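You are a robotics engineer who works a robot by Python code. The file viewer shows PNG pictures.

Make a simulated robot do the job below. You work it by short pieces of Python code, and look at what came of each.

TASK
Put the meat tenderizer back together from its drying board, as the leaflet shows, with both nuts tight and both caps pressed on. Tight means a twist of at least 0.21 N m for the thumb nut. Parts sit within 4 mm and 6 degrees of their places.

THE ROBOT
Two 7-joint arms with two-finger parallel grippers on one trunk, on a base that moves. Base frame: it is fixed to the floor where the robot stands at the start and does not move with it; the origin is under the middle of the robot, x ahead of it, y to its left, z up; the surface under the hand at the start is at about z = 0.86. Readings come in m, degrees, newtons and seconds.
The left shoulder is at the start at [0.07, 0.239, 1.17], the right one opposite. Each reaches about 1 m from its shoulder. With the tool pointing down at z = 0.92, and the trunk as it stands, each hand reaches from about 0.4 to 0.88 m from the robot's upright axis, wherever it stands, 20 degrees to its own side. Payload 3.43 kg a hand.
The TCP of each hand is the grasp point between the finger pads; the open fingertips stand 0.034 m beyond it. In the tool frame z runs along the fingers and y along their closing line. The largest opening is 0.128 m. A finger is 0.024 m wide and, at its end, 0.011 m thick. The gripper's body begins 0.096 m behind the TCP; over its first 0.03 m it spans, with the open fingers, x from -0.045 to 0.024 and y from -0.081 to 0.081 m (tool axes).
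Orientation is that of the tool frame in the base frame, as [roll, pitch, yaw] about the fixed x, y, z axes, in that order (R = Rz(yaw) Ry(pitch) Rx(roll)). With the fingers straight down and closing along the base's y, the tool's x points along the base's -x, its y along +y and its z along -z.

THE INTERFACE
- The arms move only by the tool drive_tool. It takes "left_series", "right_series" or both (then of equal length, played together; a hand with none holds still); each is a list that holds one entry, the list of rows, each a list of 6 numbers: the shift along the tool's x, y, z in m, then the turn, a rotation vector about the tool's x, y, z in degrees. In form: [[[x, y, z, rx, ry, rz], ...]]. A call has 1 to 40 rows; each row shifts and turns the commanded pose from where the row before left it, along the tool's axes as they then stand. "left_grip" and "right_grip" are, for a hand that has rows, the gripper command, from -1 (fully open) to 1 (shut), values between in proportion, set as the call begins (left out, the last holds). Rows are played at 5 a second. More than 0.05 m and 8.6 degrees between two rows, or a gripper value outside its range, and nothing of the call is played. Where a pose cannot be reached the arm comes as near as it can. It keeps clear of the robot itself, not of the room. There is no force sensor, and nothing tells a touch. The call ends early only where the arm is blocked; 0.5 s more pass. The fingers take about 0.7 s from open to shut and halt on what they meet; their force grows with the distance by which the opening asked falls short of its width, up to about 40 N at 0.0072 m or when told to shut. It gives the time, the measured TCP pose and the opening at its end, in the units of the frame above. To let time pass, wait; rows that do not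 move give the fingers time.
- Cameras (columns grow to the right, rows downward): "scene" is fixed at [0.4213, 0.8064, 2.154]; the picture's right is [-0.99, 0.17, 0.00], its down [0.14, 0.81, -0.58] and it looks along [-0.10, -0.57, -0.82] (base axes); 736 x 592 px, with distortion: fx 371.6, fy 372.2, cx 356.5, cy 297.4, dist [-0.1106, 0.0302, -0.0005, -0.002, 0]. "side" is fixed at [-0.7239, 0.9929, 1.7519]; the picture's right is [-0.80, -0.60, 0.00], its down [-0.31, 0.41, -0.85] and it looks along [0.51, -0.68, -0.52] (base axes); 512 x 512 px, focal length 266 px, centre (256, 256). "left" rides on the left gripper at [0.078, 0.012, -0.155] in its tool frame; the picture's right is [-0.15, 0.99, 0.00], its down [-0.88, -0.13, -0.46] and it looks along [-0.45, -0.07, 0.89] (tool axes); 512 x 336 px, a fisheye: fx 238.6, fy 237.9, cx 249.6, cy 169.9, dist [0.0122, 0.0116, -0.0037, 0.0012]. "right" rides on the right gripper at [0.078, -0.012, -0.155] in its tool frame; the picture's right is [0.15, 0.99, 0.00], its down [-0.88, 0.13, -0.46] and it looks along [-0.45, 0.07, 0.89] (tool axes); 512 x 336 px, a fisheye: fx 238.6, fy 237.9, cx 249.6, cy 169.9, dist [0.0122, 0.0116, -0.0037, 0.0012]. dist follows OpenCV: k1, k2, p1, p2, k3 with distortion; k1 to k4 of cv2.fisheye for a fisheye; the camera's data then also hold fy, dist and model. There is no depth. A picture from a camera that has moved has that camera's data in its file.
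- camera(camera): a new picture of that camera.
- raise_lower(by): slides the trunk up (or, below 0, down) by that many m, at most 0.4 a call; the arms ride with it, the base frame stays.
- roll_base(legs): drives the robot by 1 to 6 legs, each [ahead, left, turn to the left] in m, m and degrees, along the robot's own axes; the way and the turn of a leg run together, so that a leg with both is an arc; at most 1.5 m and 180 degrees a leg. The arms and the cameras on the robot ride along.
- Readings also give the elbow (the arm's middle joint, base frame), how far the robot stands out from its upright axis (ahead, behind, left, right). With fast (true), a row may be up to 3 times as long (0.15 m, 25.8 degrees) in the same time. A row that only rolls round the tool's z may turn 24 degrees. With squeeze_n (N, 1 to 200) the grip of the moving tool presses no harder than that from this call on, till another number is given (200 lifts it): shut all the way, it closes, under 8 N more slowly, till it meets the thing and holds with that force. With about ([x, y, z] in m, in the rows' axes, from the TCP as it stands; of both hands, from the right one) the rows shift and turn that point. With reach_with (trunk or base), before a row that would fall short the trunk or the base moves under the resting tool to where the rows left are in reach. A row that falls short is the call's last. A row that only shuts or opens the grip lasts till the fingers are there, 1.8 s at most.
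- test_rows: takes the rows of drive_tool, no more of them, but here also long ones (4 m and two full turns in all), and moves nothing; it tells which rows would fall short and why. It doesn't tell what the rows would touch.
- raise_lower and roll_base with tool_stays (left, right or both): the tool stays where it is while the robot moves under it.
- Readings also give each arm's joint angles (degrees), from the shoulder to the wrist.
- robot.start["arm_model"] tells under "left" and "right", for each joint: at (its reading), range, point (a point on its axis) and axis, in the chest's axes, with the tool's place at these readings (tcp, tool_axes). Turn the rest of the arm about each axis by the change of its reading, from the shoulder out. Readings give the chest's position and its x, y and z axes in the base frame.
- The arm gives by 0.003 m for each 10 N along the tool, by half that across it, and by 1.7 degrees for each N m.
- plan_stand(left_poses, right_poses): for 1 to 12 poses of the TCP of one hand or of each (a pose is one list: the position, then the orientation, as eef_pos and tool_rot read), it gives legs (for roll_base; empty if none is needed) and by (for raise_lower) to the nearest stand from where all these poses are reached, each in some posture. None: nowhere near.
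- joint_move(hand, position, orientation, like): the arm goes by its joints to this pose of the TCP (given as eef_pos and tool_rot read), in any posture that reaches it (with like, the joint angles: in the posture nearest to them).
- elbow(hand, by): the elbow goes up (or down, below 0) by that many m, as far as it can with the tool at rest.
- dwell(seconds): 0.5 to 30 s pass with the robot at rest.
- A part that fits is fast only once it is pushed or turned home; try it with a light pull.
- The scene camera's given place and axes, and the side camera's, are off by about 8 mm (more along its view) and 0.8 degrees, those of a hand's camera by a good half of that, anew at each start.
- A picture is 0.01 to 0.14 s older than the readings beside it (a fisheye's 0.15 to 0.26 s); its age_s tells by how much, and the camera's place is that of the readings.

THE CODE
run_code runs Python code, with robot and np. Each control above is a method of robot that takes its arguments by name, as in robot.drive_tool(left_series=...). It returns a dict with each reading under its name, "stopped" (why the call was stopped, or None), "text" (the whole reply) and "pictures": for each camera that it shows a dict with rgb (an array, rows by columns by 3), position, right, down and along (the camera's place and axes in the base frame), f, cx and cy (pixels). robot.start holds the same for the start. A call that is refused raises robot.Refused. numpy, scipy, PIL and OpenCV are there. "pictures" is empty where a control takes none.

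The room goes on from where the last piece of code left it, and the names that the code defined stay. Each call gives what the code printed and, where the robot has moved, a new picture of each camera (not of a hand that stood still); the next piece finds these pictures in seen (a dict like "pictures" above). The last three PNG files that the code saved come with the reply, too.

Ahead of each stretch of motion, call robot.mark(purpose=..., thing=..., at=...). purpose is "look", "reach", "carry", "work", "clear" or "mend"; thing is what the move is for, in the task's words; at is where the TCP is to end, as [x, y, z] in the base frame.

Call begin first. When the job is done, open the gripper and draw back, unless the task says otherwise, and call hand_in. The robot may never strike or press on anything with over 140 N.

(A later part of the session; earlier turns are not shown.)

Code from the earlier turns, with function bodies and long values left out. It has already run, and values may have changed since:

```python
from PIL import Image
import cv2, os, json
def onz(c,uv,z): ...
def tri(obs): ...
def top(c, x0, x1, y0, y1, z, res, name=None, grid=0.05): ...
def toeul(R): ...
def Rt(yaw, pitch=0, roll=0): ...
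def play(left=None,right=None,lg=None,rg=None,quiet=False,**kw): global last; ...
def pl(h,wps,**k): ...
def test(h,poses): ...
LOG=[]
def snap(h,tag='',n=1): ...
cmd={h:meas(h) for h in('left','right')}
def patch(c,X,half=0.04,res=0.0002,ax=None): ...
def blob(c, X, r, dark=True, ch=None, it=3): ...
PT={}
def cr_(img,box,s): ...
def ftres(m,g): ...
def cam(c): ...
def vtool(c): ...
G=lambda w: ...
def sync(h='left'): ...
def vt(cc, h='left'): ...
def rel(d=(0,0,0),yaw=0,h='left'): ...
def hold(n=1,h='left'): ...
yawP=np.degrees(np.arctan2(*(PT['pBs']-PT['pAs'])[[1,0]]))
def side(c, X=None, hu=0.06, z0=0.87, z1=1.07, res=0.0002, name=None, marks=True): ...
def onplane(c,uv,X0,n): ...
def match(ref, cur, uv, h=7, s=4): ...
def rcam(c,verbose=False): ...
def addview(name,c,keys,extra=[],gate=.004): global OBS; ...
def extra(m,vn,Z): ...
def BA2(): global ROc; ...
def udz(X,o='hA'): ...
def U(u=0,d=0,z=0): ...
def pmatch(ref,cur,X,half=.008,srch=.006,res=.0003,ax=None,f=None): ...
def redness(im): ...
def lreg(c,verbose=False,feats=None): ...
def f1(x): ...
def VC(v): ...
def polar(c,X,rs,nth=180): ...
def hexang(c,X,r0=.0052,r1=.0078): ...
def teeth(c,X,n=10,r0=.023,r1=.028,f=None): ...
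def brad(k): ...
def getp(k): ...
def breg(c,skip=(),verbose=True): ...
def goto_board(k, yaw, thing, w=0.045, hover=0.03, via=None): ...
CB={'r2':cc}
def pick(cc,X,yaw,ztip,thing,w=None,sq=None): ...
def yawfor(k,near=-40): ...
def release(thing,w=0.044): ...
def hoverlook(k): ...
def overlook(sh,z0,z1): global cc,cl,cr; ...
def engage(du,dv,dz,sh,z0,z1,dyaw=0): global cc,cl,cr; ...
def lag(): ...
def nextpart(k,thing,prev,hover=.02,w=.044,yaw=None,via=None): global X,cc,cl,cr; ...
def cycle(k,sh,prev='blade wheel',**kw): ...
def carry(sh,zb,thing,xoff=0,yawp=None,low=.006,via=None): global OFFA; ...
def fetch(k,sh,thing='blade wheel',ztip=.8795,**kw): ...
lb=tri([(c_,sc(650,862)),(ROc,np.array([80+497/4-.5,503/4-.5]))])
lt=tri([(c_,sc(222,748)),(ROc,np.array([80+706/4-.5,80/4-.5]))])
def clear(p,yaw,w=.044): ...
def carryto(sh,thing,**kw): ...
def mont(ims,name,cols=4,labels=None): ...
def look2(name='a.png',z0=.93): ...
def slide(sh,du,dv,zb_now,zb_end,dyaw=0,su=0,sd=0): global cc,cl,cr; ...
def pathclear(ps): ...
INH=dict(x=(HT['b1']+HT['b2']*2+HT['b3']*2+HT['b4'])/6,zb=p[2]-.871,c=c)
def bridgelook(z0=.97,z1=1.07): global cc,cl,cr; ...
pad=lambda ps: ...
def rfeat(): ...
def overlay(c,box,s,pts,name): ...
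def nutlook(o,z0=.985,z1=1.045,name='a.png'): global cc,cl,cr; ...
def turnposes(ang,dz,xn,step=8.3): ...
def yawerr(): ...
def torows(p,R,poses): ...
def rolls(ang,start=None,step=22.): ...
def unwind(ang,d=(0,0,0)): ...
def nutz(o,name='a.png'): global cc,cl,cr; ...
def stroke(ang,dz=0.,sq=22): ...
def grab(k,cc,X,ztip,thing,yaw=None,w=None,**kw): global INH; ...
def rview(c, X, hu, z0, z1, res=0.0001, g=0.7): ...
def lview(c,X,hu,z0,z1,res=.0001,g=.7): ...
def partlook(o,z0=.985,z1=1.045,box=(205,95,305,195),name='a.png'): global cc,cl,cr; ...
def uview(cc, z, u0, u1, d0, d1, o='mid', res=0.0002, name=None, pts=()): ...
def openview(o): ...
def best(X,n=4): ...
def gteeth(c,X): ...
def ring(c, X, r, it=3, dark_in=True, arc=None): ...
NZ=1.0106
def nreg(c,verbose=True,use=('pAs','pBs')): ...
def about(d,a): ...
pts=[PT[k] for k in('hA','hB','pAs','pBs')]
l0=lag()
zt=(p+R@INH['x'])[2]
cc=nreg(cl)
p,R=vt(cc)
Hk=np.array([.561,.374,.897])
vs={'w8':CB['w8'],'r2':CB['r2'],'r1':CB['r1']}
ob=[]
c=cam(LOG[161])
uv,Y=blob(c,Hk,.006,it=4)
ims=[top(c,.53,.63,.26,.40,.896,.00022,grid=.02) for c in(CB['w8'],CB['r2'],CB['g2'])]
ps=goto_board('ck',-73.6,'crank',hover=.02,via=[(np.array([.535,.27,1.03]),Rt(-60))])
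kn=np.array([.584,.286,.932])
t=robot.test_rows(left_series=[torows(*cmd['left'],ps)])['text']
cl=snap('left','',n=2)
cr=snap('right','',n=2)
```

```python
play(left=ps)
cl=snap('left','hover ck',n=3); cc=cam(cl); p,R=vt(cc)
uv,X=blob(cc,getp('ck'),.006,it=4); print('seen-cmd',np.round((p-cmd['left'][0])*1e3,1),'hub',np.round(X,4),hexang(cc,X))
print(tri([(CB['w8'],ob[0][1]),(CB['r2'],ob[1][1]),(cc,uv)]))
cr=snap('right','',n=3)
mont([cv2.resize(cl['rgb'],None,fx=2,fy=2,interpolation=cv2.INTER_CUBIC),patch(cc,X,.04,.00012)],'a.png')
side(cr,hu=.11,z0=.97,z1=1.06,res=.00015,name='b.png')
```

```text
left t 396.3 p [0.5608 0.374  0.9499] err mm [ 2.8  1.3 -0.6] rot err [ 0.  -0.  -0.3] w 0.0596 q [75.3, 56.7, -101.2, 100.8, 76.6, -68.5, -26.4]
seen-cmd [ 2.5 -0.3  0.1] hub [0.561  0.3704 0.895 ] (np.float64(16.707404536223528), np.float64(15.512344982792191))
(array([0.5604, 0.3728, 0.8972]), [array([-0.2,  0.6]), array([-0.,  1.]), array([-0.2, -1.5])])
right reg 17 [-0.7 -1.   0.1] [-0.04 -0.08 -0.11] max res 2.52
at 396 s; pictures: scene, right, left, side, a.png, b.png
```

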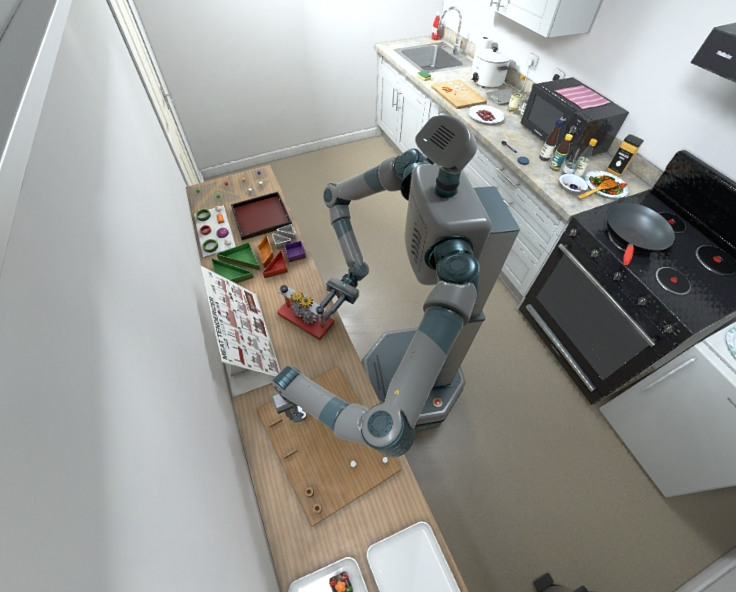

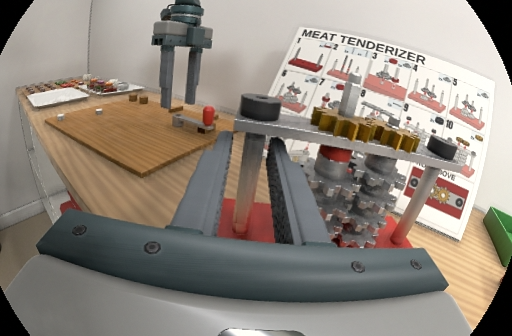

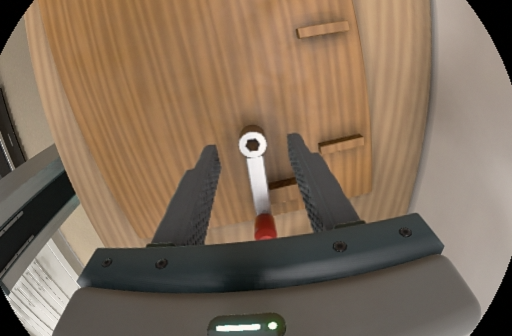

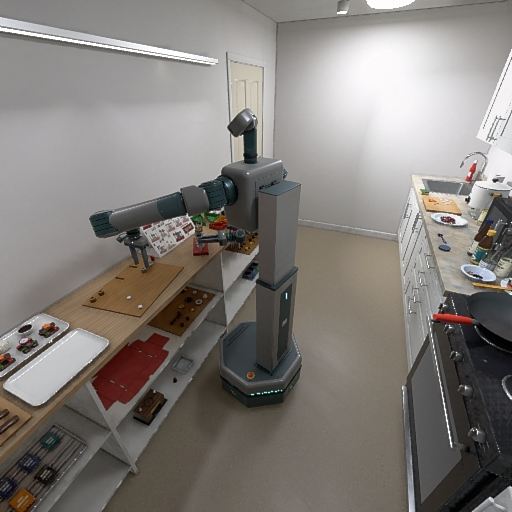

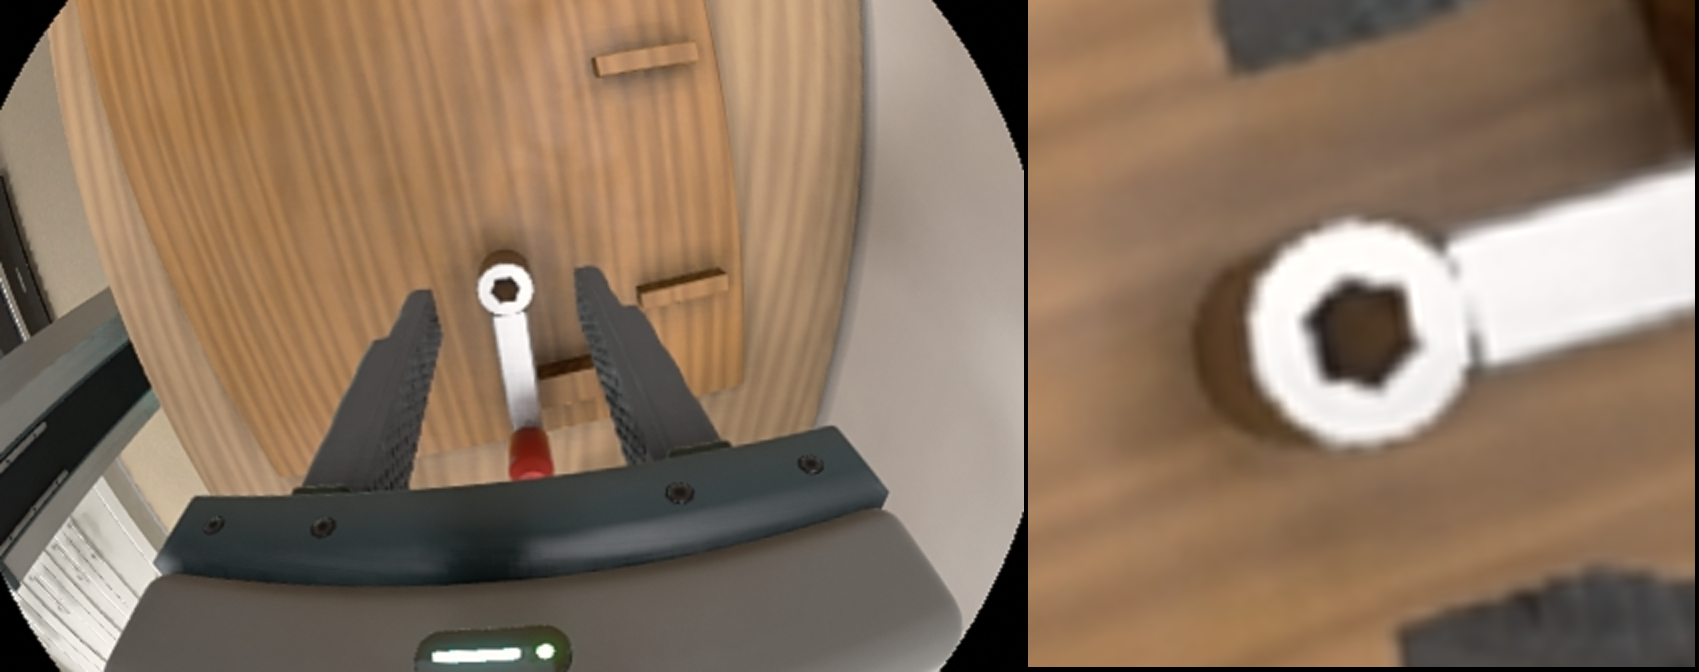

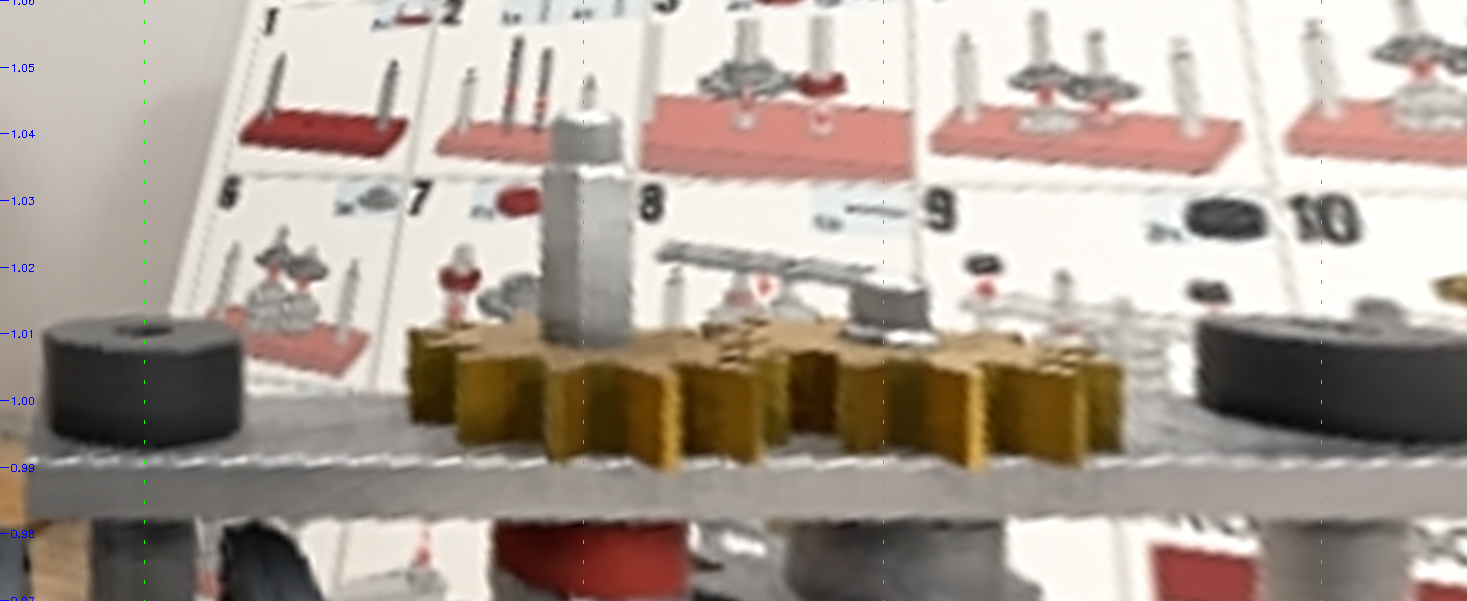

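```python
X=onz(cc,uv,.896); PT['ck']=X.copy()
c=pick(cc,X,-73.3,.877,'crank',w=.042)
r=play(left=hold(1),lg=1)
c=snap('left','holding ck',n=3); cc=cam(c); p,R=vt(cc)
uv,Y=blob(cc,X,.006,it=4); x=R.T@(Y-p); h=hexang(cc,Y)[0]; yw=toeul(R)[2]%360-180
print('in hand',np.round(x*1e3,1),'hex',round(h,1),'yaw',round(yw,1),'hex-yaw',round((h-yw)%60,1),'tcp z',round(p[2],4))
INH=dict(x=x,zb=p[2]-.871,c=c,cc=cc,dh=(h-yw)%60-30)
mont([cr_(c['rgb'],(195,105,315,245),6),patch(cc,Y,.04,.00012)],'b.png')
ps=carry('A',INH['zb'],'crank',xoff=x[0],yawp=yawP-90-INH['dh']+.4,low=.006); print(len(ps),pathclear(ps))
E=np.array([(1-b)*((1-a)*lb[0]+a*(lb[0]+[.097,-.409,0]))+b*((1-a)*lt[0]+a*(lt[0]+[.097,-.409,0])) for a in np.linspace(0,1,30) for b in np.linspace(0,1,25)])
print('crank end to leaflet',min(np.linalg.norm(E-(p+R@[-.102,0,z]),axis=1).min() for p,R in ps for z in(.025,-.02)))
test('left',ps)
```

```text
move [  0.4  -1.6 -39.6] turn 0.5
left t 398.2 p [0.5598 0.3695 0.9093] err mm [ 1.4 -1.6 -1.6] rot err [ 0.  -0.  -0.7] w 0.0261 q [71.4, 54.7, -101.6, 97.4, 74.5, -65.2, -26.5]
in hand [ 3.2  0.4 13.8] hex 18.9 yaw -73.6 hex-yaw 32.5 tcp z 0.9098
19 0.1
crank end to leaflet 0.0760190954670949
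every row is in reach
at 398 s; pictures: scene, left, side, b.png
```

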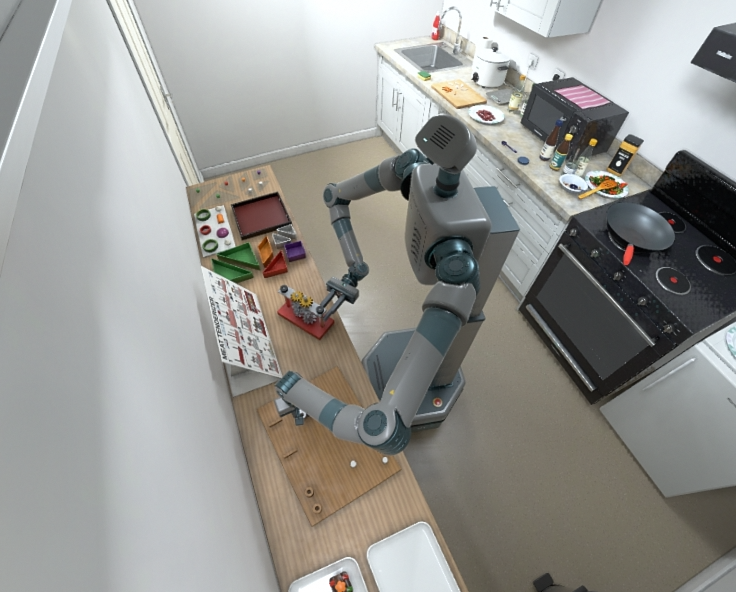

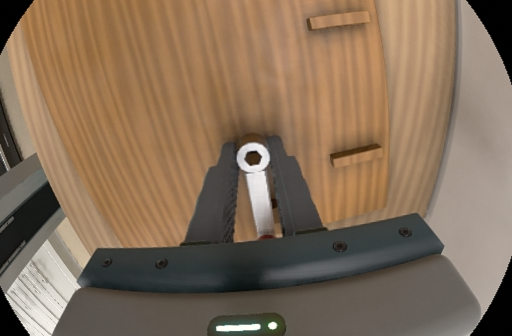

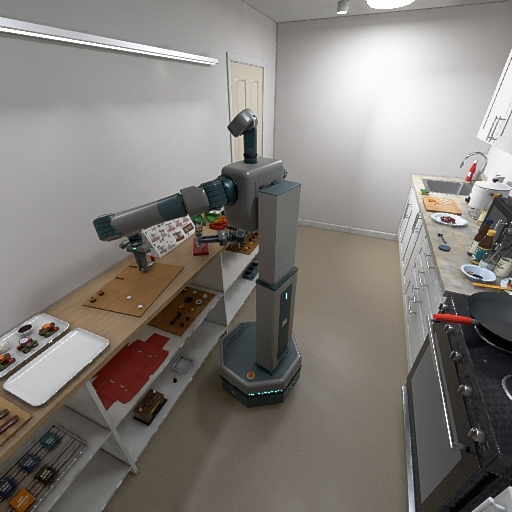

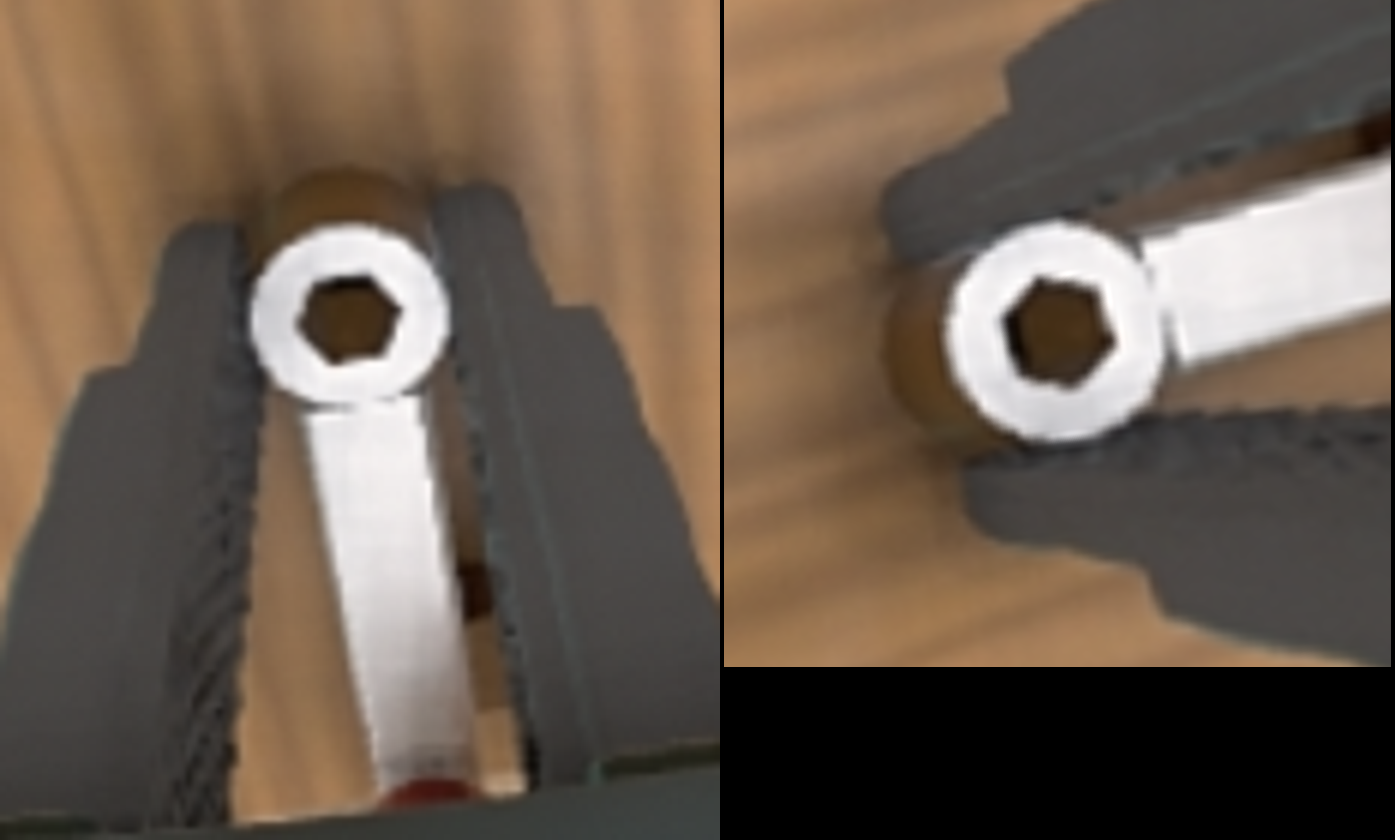

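```python
INH['dh']=1.2
ps=carry('A',INH['zb'],'crank',xoff=x[0],yawp=yawP-90-INH['dh']+.2,low=.006)
play(left=ps)
partlook('hA',1.01,1.09,box=(205,105,305,205))
cc=nreg(cl); p,R=vt(cc); print('nreg part',udz(p+R@INH['x'],'hA'))
uview(cc,NZ,-.125,.125,-.04,.04,res=.00014,pts=pts,name='b.png')
```

```text
left t 403.2 p [ 0.5    -0.0192  1.0872] err mm [-1.3  2.  -0.3] rot err [-0.1 -0.1 -0.5] w 0.0261 q [87.0, 14.8, -97.3, 109.3, 84.3, -83.3, -39.0]
part [  -2.     1.3 1074.1] yaw -134.0 lag -0.3
right reg 15 [ 0.3 -0.2 -0.7] [ 0.02 -0.06 -0.05] max res 2.68
rview right dir (u,d) [ 0.92 -0.38]
nut reg [ 0.3  1.5 -0. ] [-0.04  0.01  0.04] [[-0.0, 0.01], [0.01, 0.01]]
nreg part [  -2.    -0.2 1074.9]
at 403 s; pictures: scene, right, left, side, a.png, b.png
```

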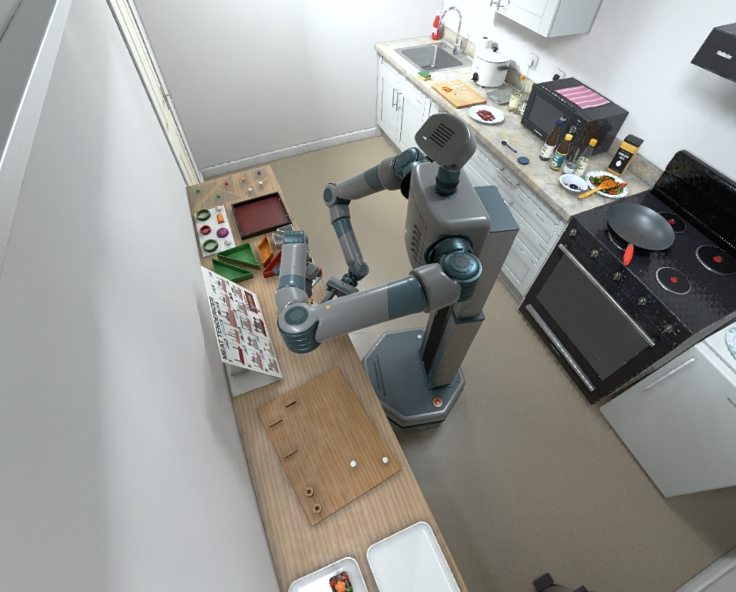

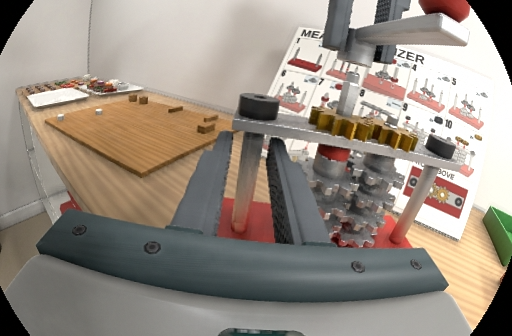

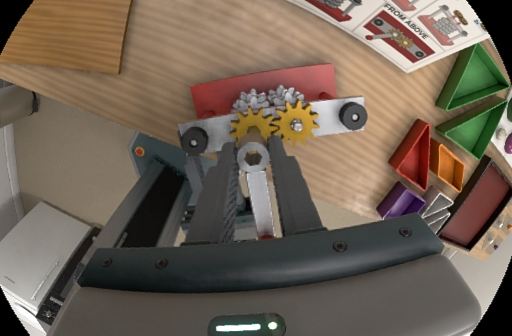

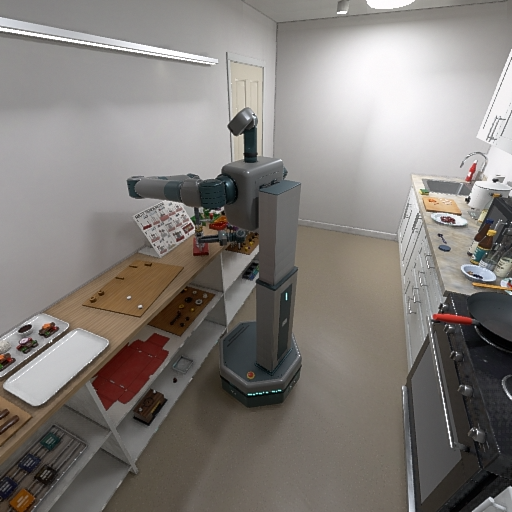

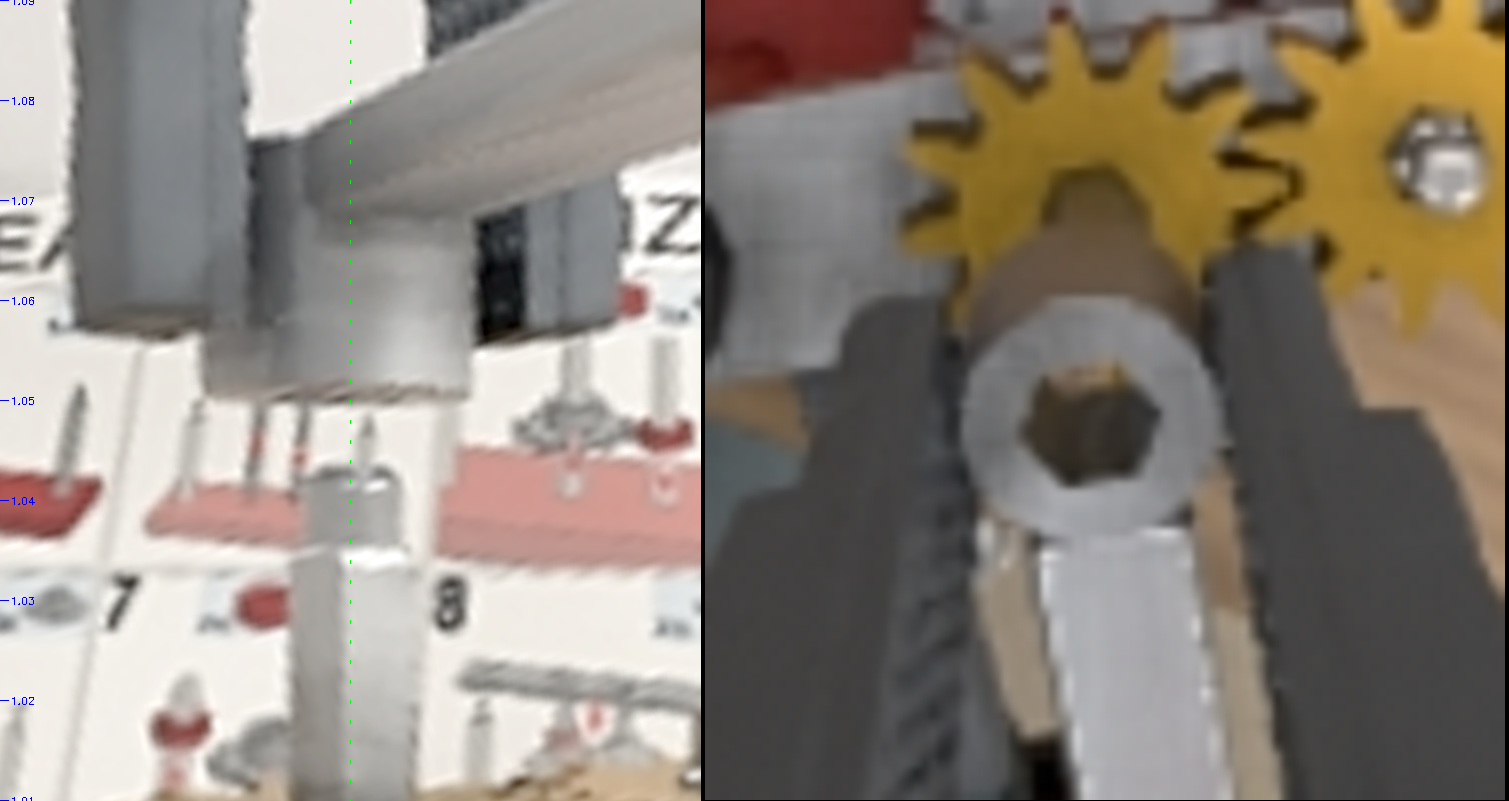

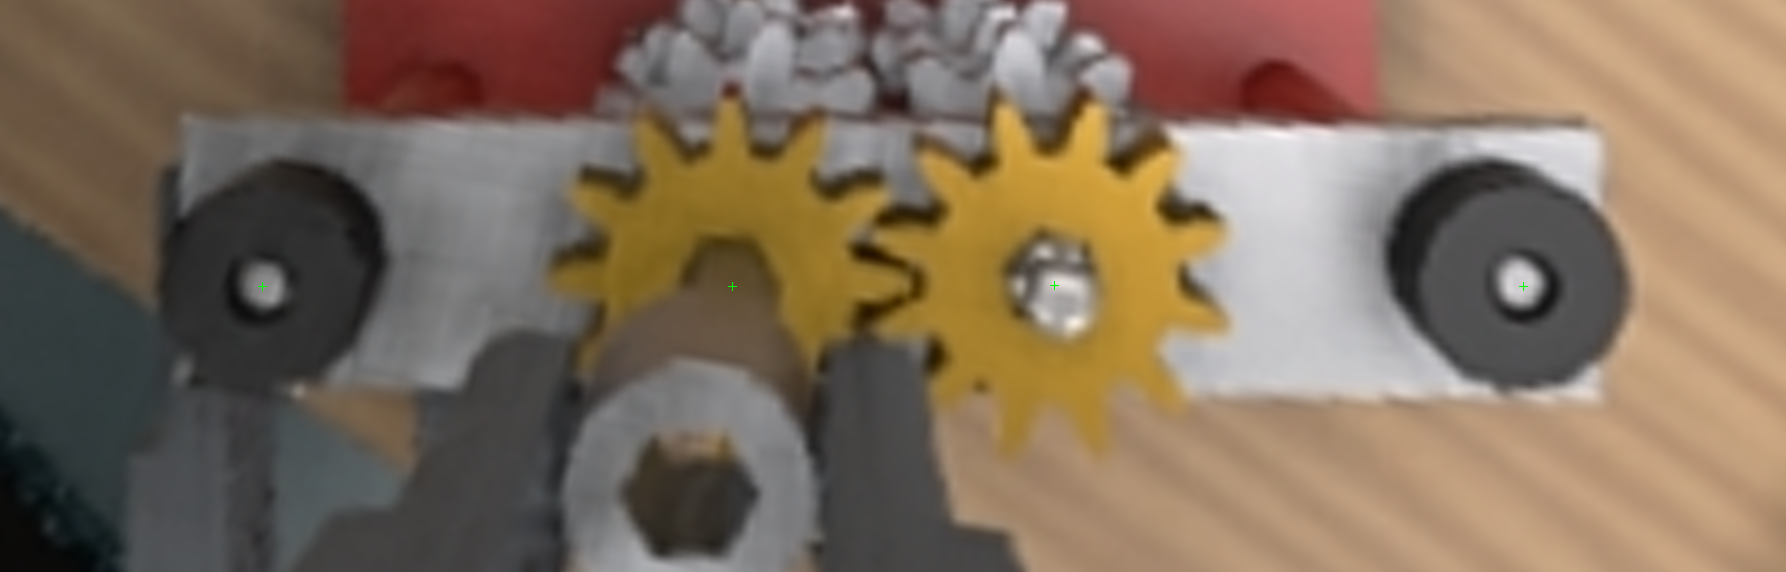

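```python
l0=lag()
play(left=pl('left',[rel(U(2.1,.2,-3.5)),rel(U(2.1,.2,-24))],v=0.0055,rnd=.002))
print('lag',round(l0,1),round(lag(),1))
partlook('hA',.995,1.075,box=(205,105,305,205))
cc=nreg(cl); p,R=vt(cc); print('nreg part',udz(p+R@INH['x'],'hA'))
```

```text
left t 404.8 p [ 0.5026 -0.021   1.0628] err mm [-0.4  1.5 -0.7] rot err [-0.1 -0.1 -0.5] w 0.0261 q [84.9, 14.4, -98.6, 108.2, 81.8, -82.0, -39.4]
lag -0.3 -0.7
part [   0.1    2.2 1048.5] yaw -134.0 lag -0.7
right reg 13 [ 0.4 -0.1 -0.8] [ 0.01 -0.08 -0.05] max res 2.72
rview right dir (u,d) [ 0.92 -0.38]
nut reg [-0.4  3.6 -2.2] [-0.07 -0.    0.11] [[-0.04, 0.02], [0.04, 0.01]]
nreg part [  -0.7   -0.  1052.2]
at 405 s; pictures: scene, left, side, a.png
```

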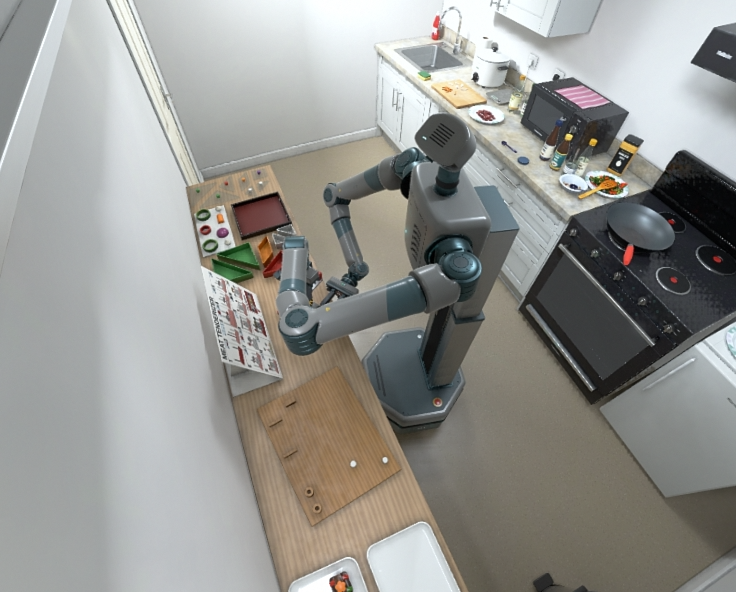

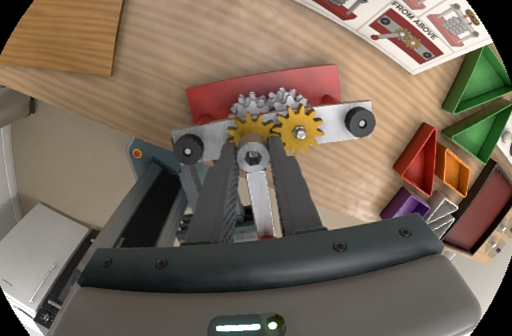

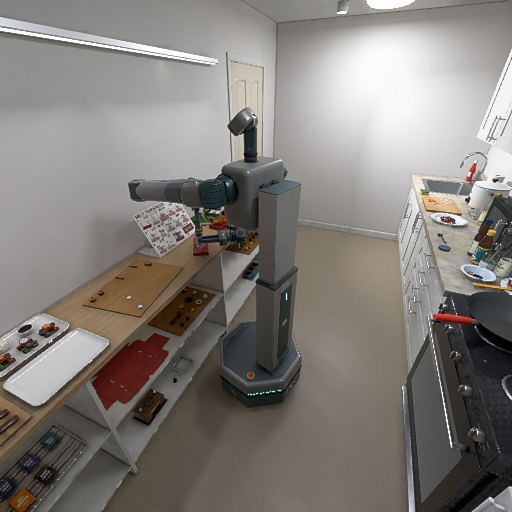

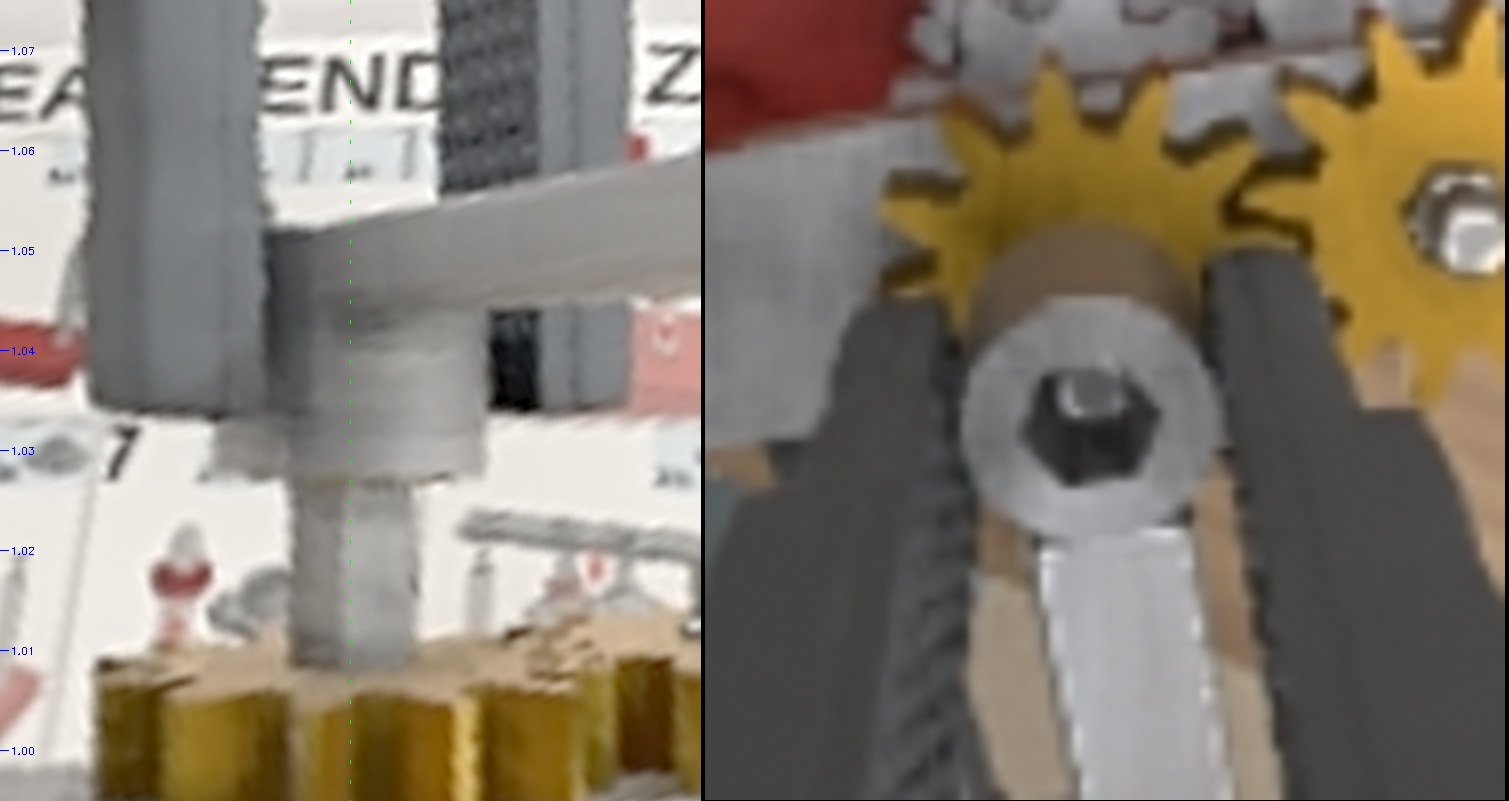

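```python
p0,R0_=cmd['left']; xo=R0_[:,0]*.003
play(left=pl('left',[about(U(.3,0,-4),0),about(U(.3,0,-10.5),-15),about(U(.3,0,-17),-30),about(U(.3,0,-20.5),-30)],v=0.005,w=5,rnd=.003))
print('lag',round(lag(),1),'yawerr',round(yawerr(),2))
partlook('hA',.995,1.075,box=(205,105,305,205))
cc=nreg(cl); p,R=vt(cc); print('nreg part',udz(p+R@INH['x'],'hA'))
uview(cc,NZ,-.125,.125,-.06,.04,res=.00014,pts=pts,name='b.png')
```

```text
left t 407.1 p [ 0.5005 -0.0208  1.0476] err mm [-1.9  0.6  4.6] rot err [-0.5 -0.2 -0.4] w 0.0261 q [84.4, 14.3, -100.6, 107.6, 80.7, -79.9, -69.3]
lag 4.6 yawerr -0.43
part [   1.3    1.5 1033.6] yaw -163.7 lag 4.6
rview right dir (u,d) [ 0.92 -0.39]
nut reg [-0.1  2.6  0.4] [-0.06 -0.01 -0.07] [[0.0, 0.02], [-0.0, 0.01]]
nreg part [  -0.5   -0.4 1034.5]
at 407 s; pictures: scene, right, left, side, a.png, b.png
```

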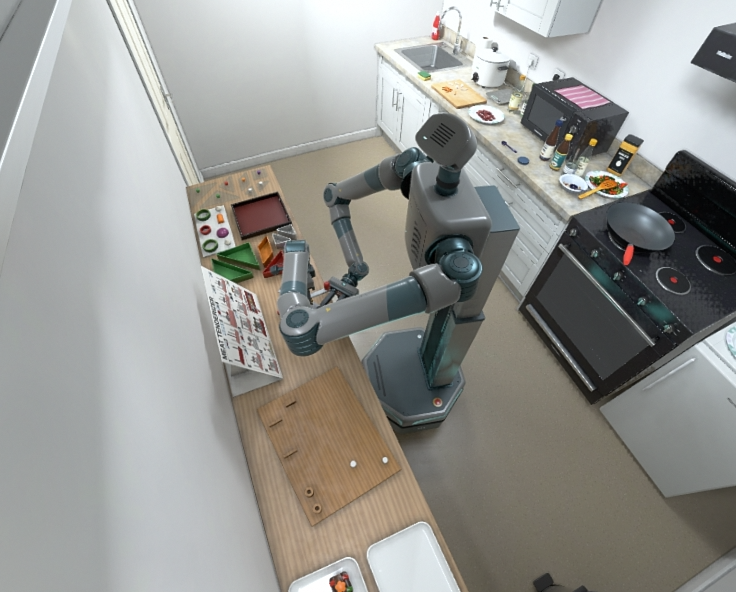

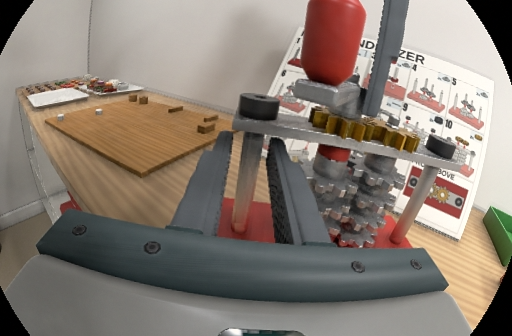

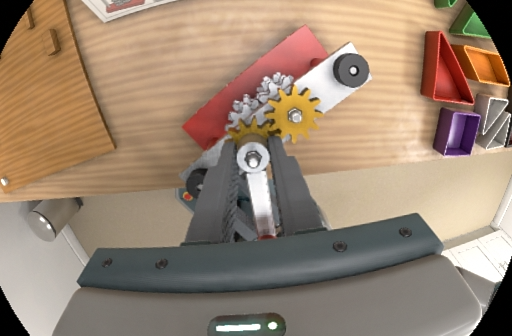

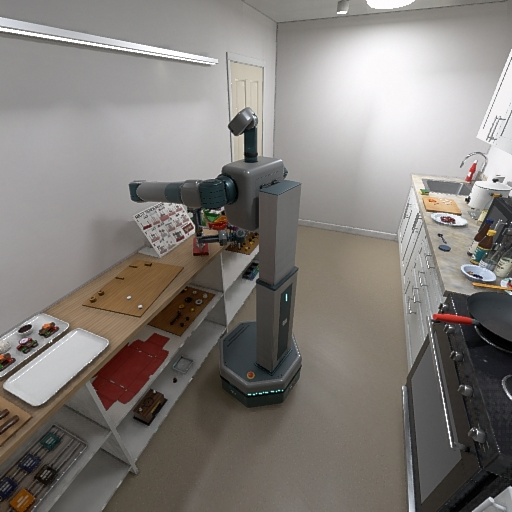

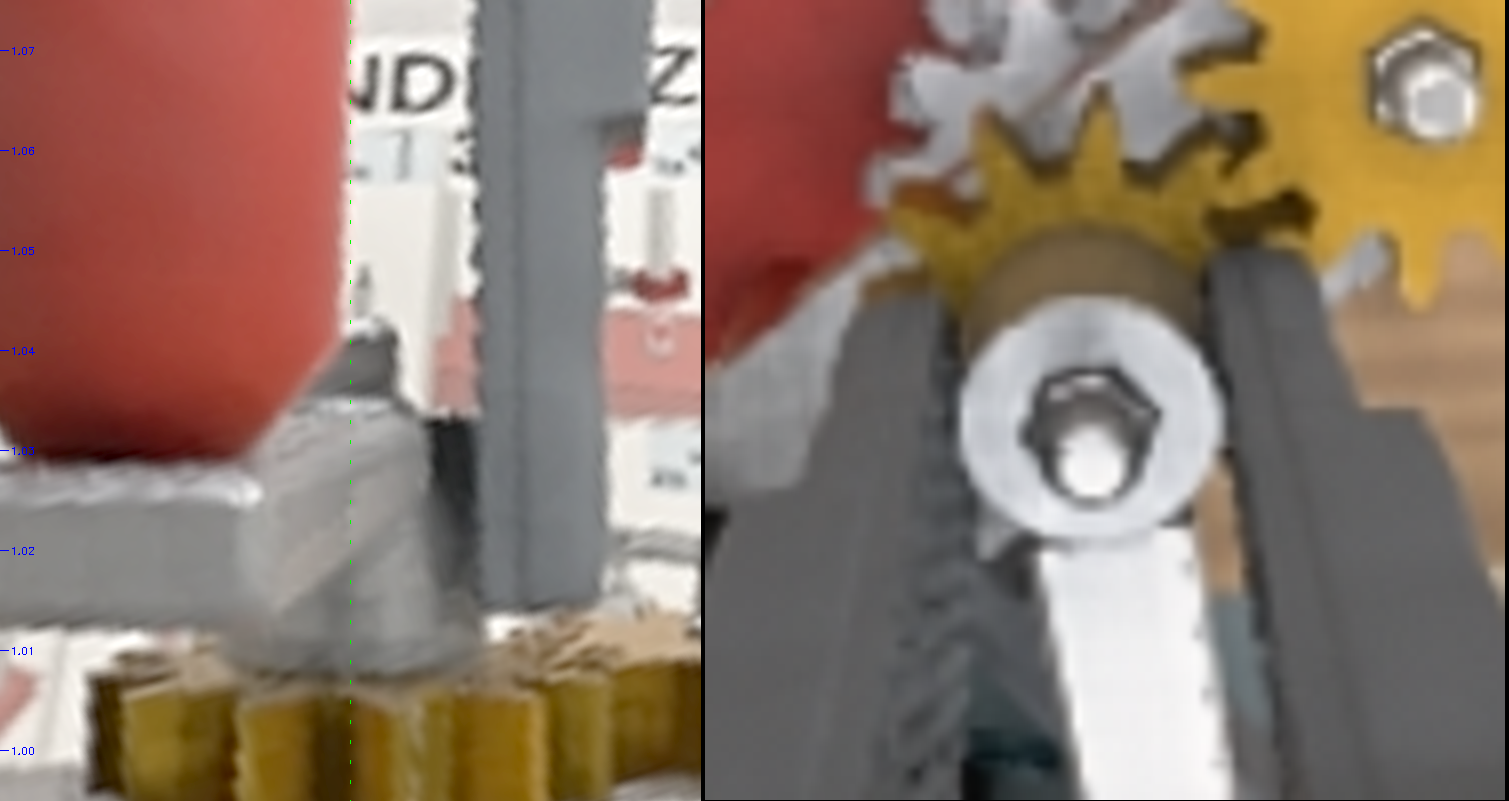

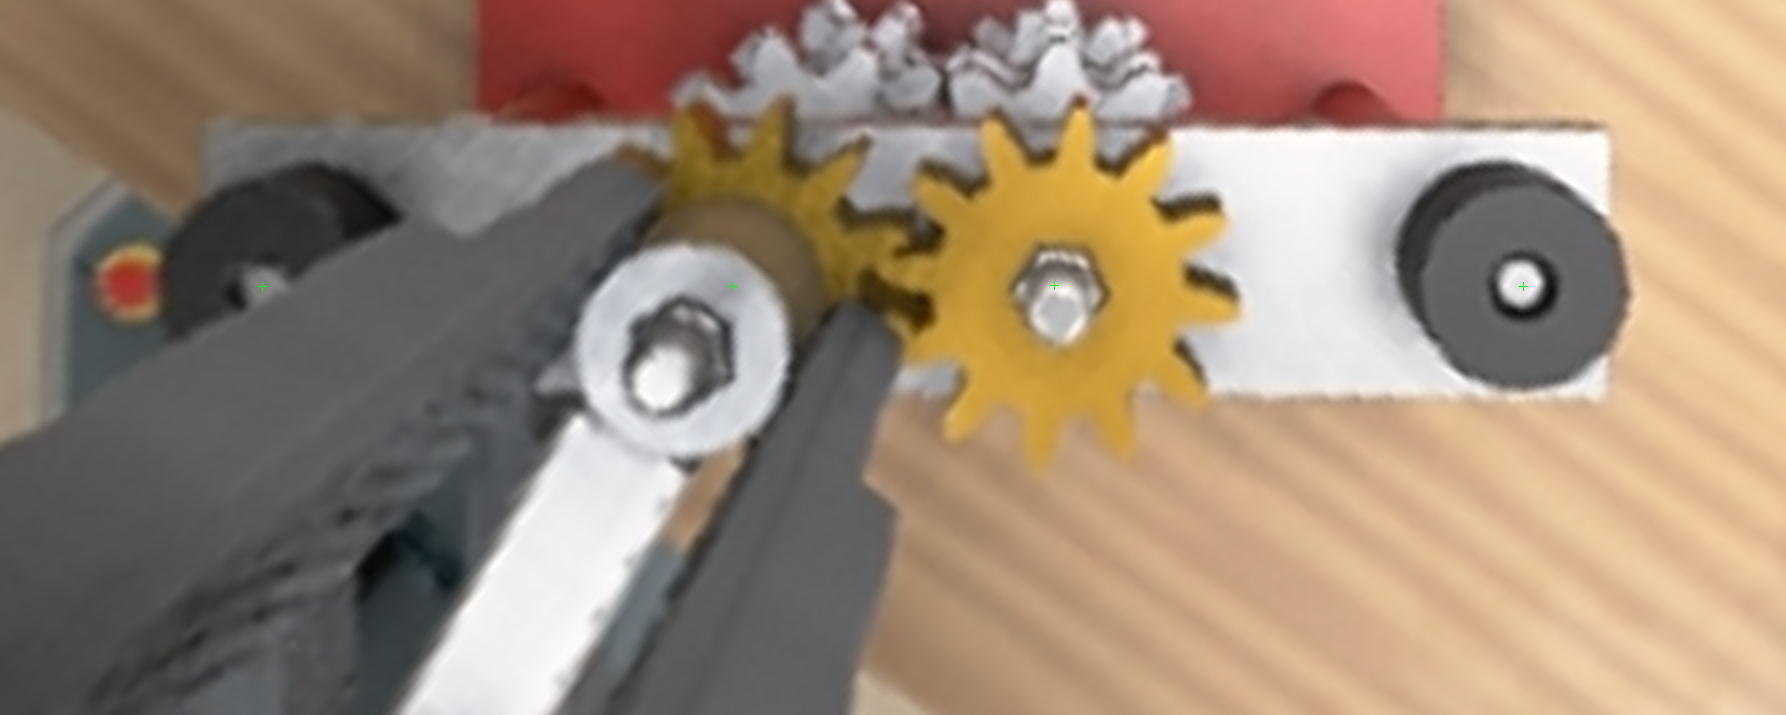

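```python
CP={'c1':np.array([.407,.556,.882]),'c2':np.array([.304,.560,.882])}
for k,X in CP.items():
    b=best(X,8); print(k,[(i,t,uv.tolist()) for _,i,t,uv in b])
    ims=[]
    for _,i,_,_ in b[:8]:
        c=LOG[i]; ims.append(patch(cam(c),X,.018,.00015))
    Image.fromarray(np.hstack(ims)).save(k+'.png')
cr=snap('right','',n=6); rc=rcam(cr)
ims=[rview(cr,X,.03,.86,.90,res=.0001,g=1) for X in CP.values()]
Image.fromarray(np.hstack(ims)).save('a.png')
```

```text
c1 [(72, 'holding w2', [165.0, 66.0]), (71, 'at blade wheel', [164.0, 67.0]), (193, 'holding g1', [342.0, 126.0]), (192, 'at gear', [342.0, 125.0]), (55, 'at blade wheel', [362.0, 85.0]), (56, 'holding w5', [361.0, 85.0]), (69, 'hover w2', [177.0, 65.0]), (190, 'hover g1', [332.0, 122.0])]
c2 [(193, 'holding g1', [221.0, 93.0]), (192, 'at gear', [222.0, 93.0]), (190, 'hover g1', [224.0, 93.0]), (166, 'at thumb nut', [197.0, 149.0]), (167, 'holding n2', [198.0, 149.0]), (165, 'hover n2', [202.0, 148.0]), (80, 'holding w4', [143.0, 180.0]), (79, 'at blade wheel', [143.0, 181.0])]
at 407 s; pictures: c1.png, c2.png, a.png
```

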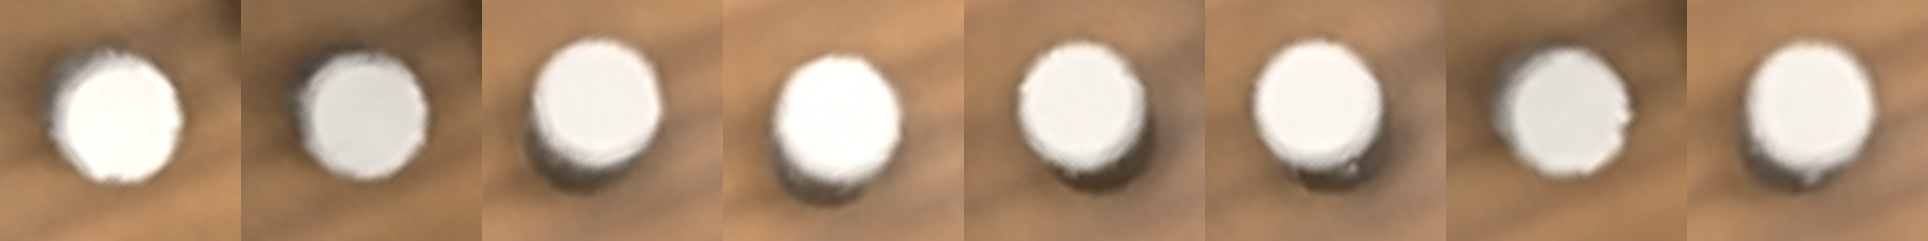

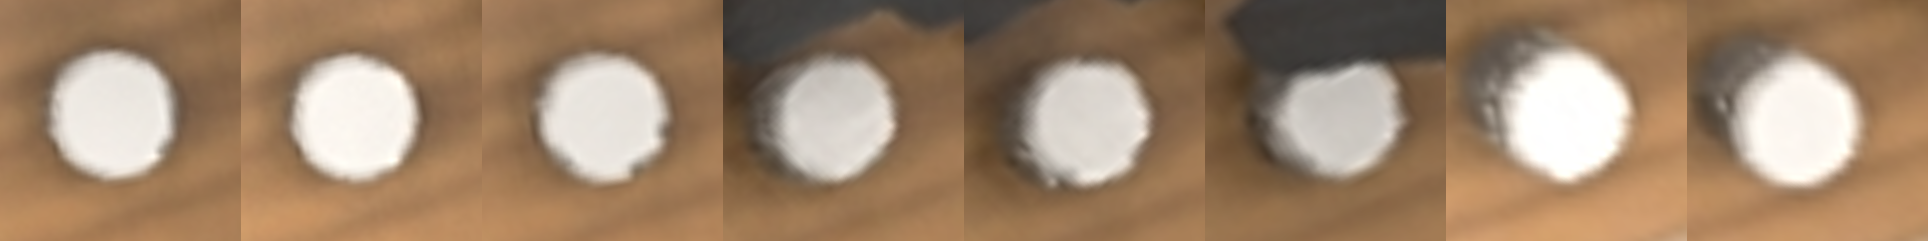

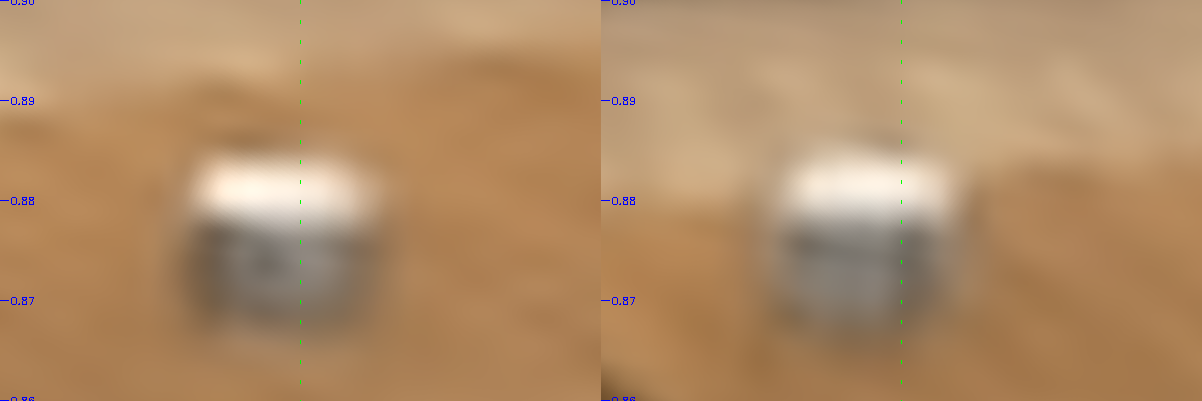

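```python
PT['c1']=np.array([.4075,.5567,.8825]); PT['c2']=np.array([.304,.5605,.8825]); YC=yawP-90
robot.mark(purpose='clear',thing='crank',at=[*cmd['left'][0][:2],1.105])
play(left=[rel((0,0,0.003)),rel((0,0,0.005))],lg=G(.038),quiet=True)
ps=goto_board('c1',YC,'cap',hover=.02); print(len(ps),pathclear(ps))
t=robot.test_rows(left_series=[torows(*cmd['left'],ps)])['text']; assert t.startswith('every'),t
play(left=ps)
def capfind(cc,X):
    dv=X-cc['position']; az=np.degrees(np.arctan2(dv[1],dv[0]))
    uv,Y=blob(cc,X,.009,dark=False,ch=2,it=4); return Y
def caphover(k):
    global cl,cc,X,cr
    cl=snap('left','hover '+k,n=3); cc=cam(cl); p,R=vt(cc); X=capfind(cc,PT[k])
    print('seen-cmd',np.round((p-cmd['left'][0])*1e3,1),'cap',np.round(X,4),'in tool',np.round(R.T@(X-p)*1e3,1))
    cr=snap('right','',n=3)
    mont([cv2.resize(cl['rgb'],None,fx=2,fy=2,interpolation=cv2.INTER_CUBIC),patch(cc,X,.03,.0001)],'a.png')
    side(cr,hu=.11,z0=.97,z1=1.06,res=.00015,name='b.png')
caphover('c1')
```

```text
19 0.184
left t 413.0 p [0.4082 0.5589 0.9362] err mm [ 3.2  2.7 -1.8] rot err [-0.1  0.2 -0.4] w 0.038 q [75.0, 83.4, -109.7, 107.3, 76.5, -57.7, -104.9]
seen-cmd [ 5.2  1.6 -1. ] cap [0.411  0.5548 0.8825] in tool [-1.6  2.5 54.5]
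right reg 14 [-1.3 -1.4  1.1] [-0.1   0.04 -0.12] max res 0.54
at 413 s; pictures: scene, right, left, side, a.png, b.png
```

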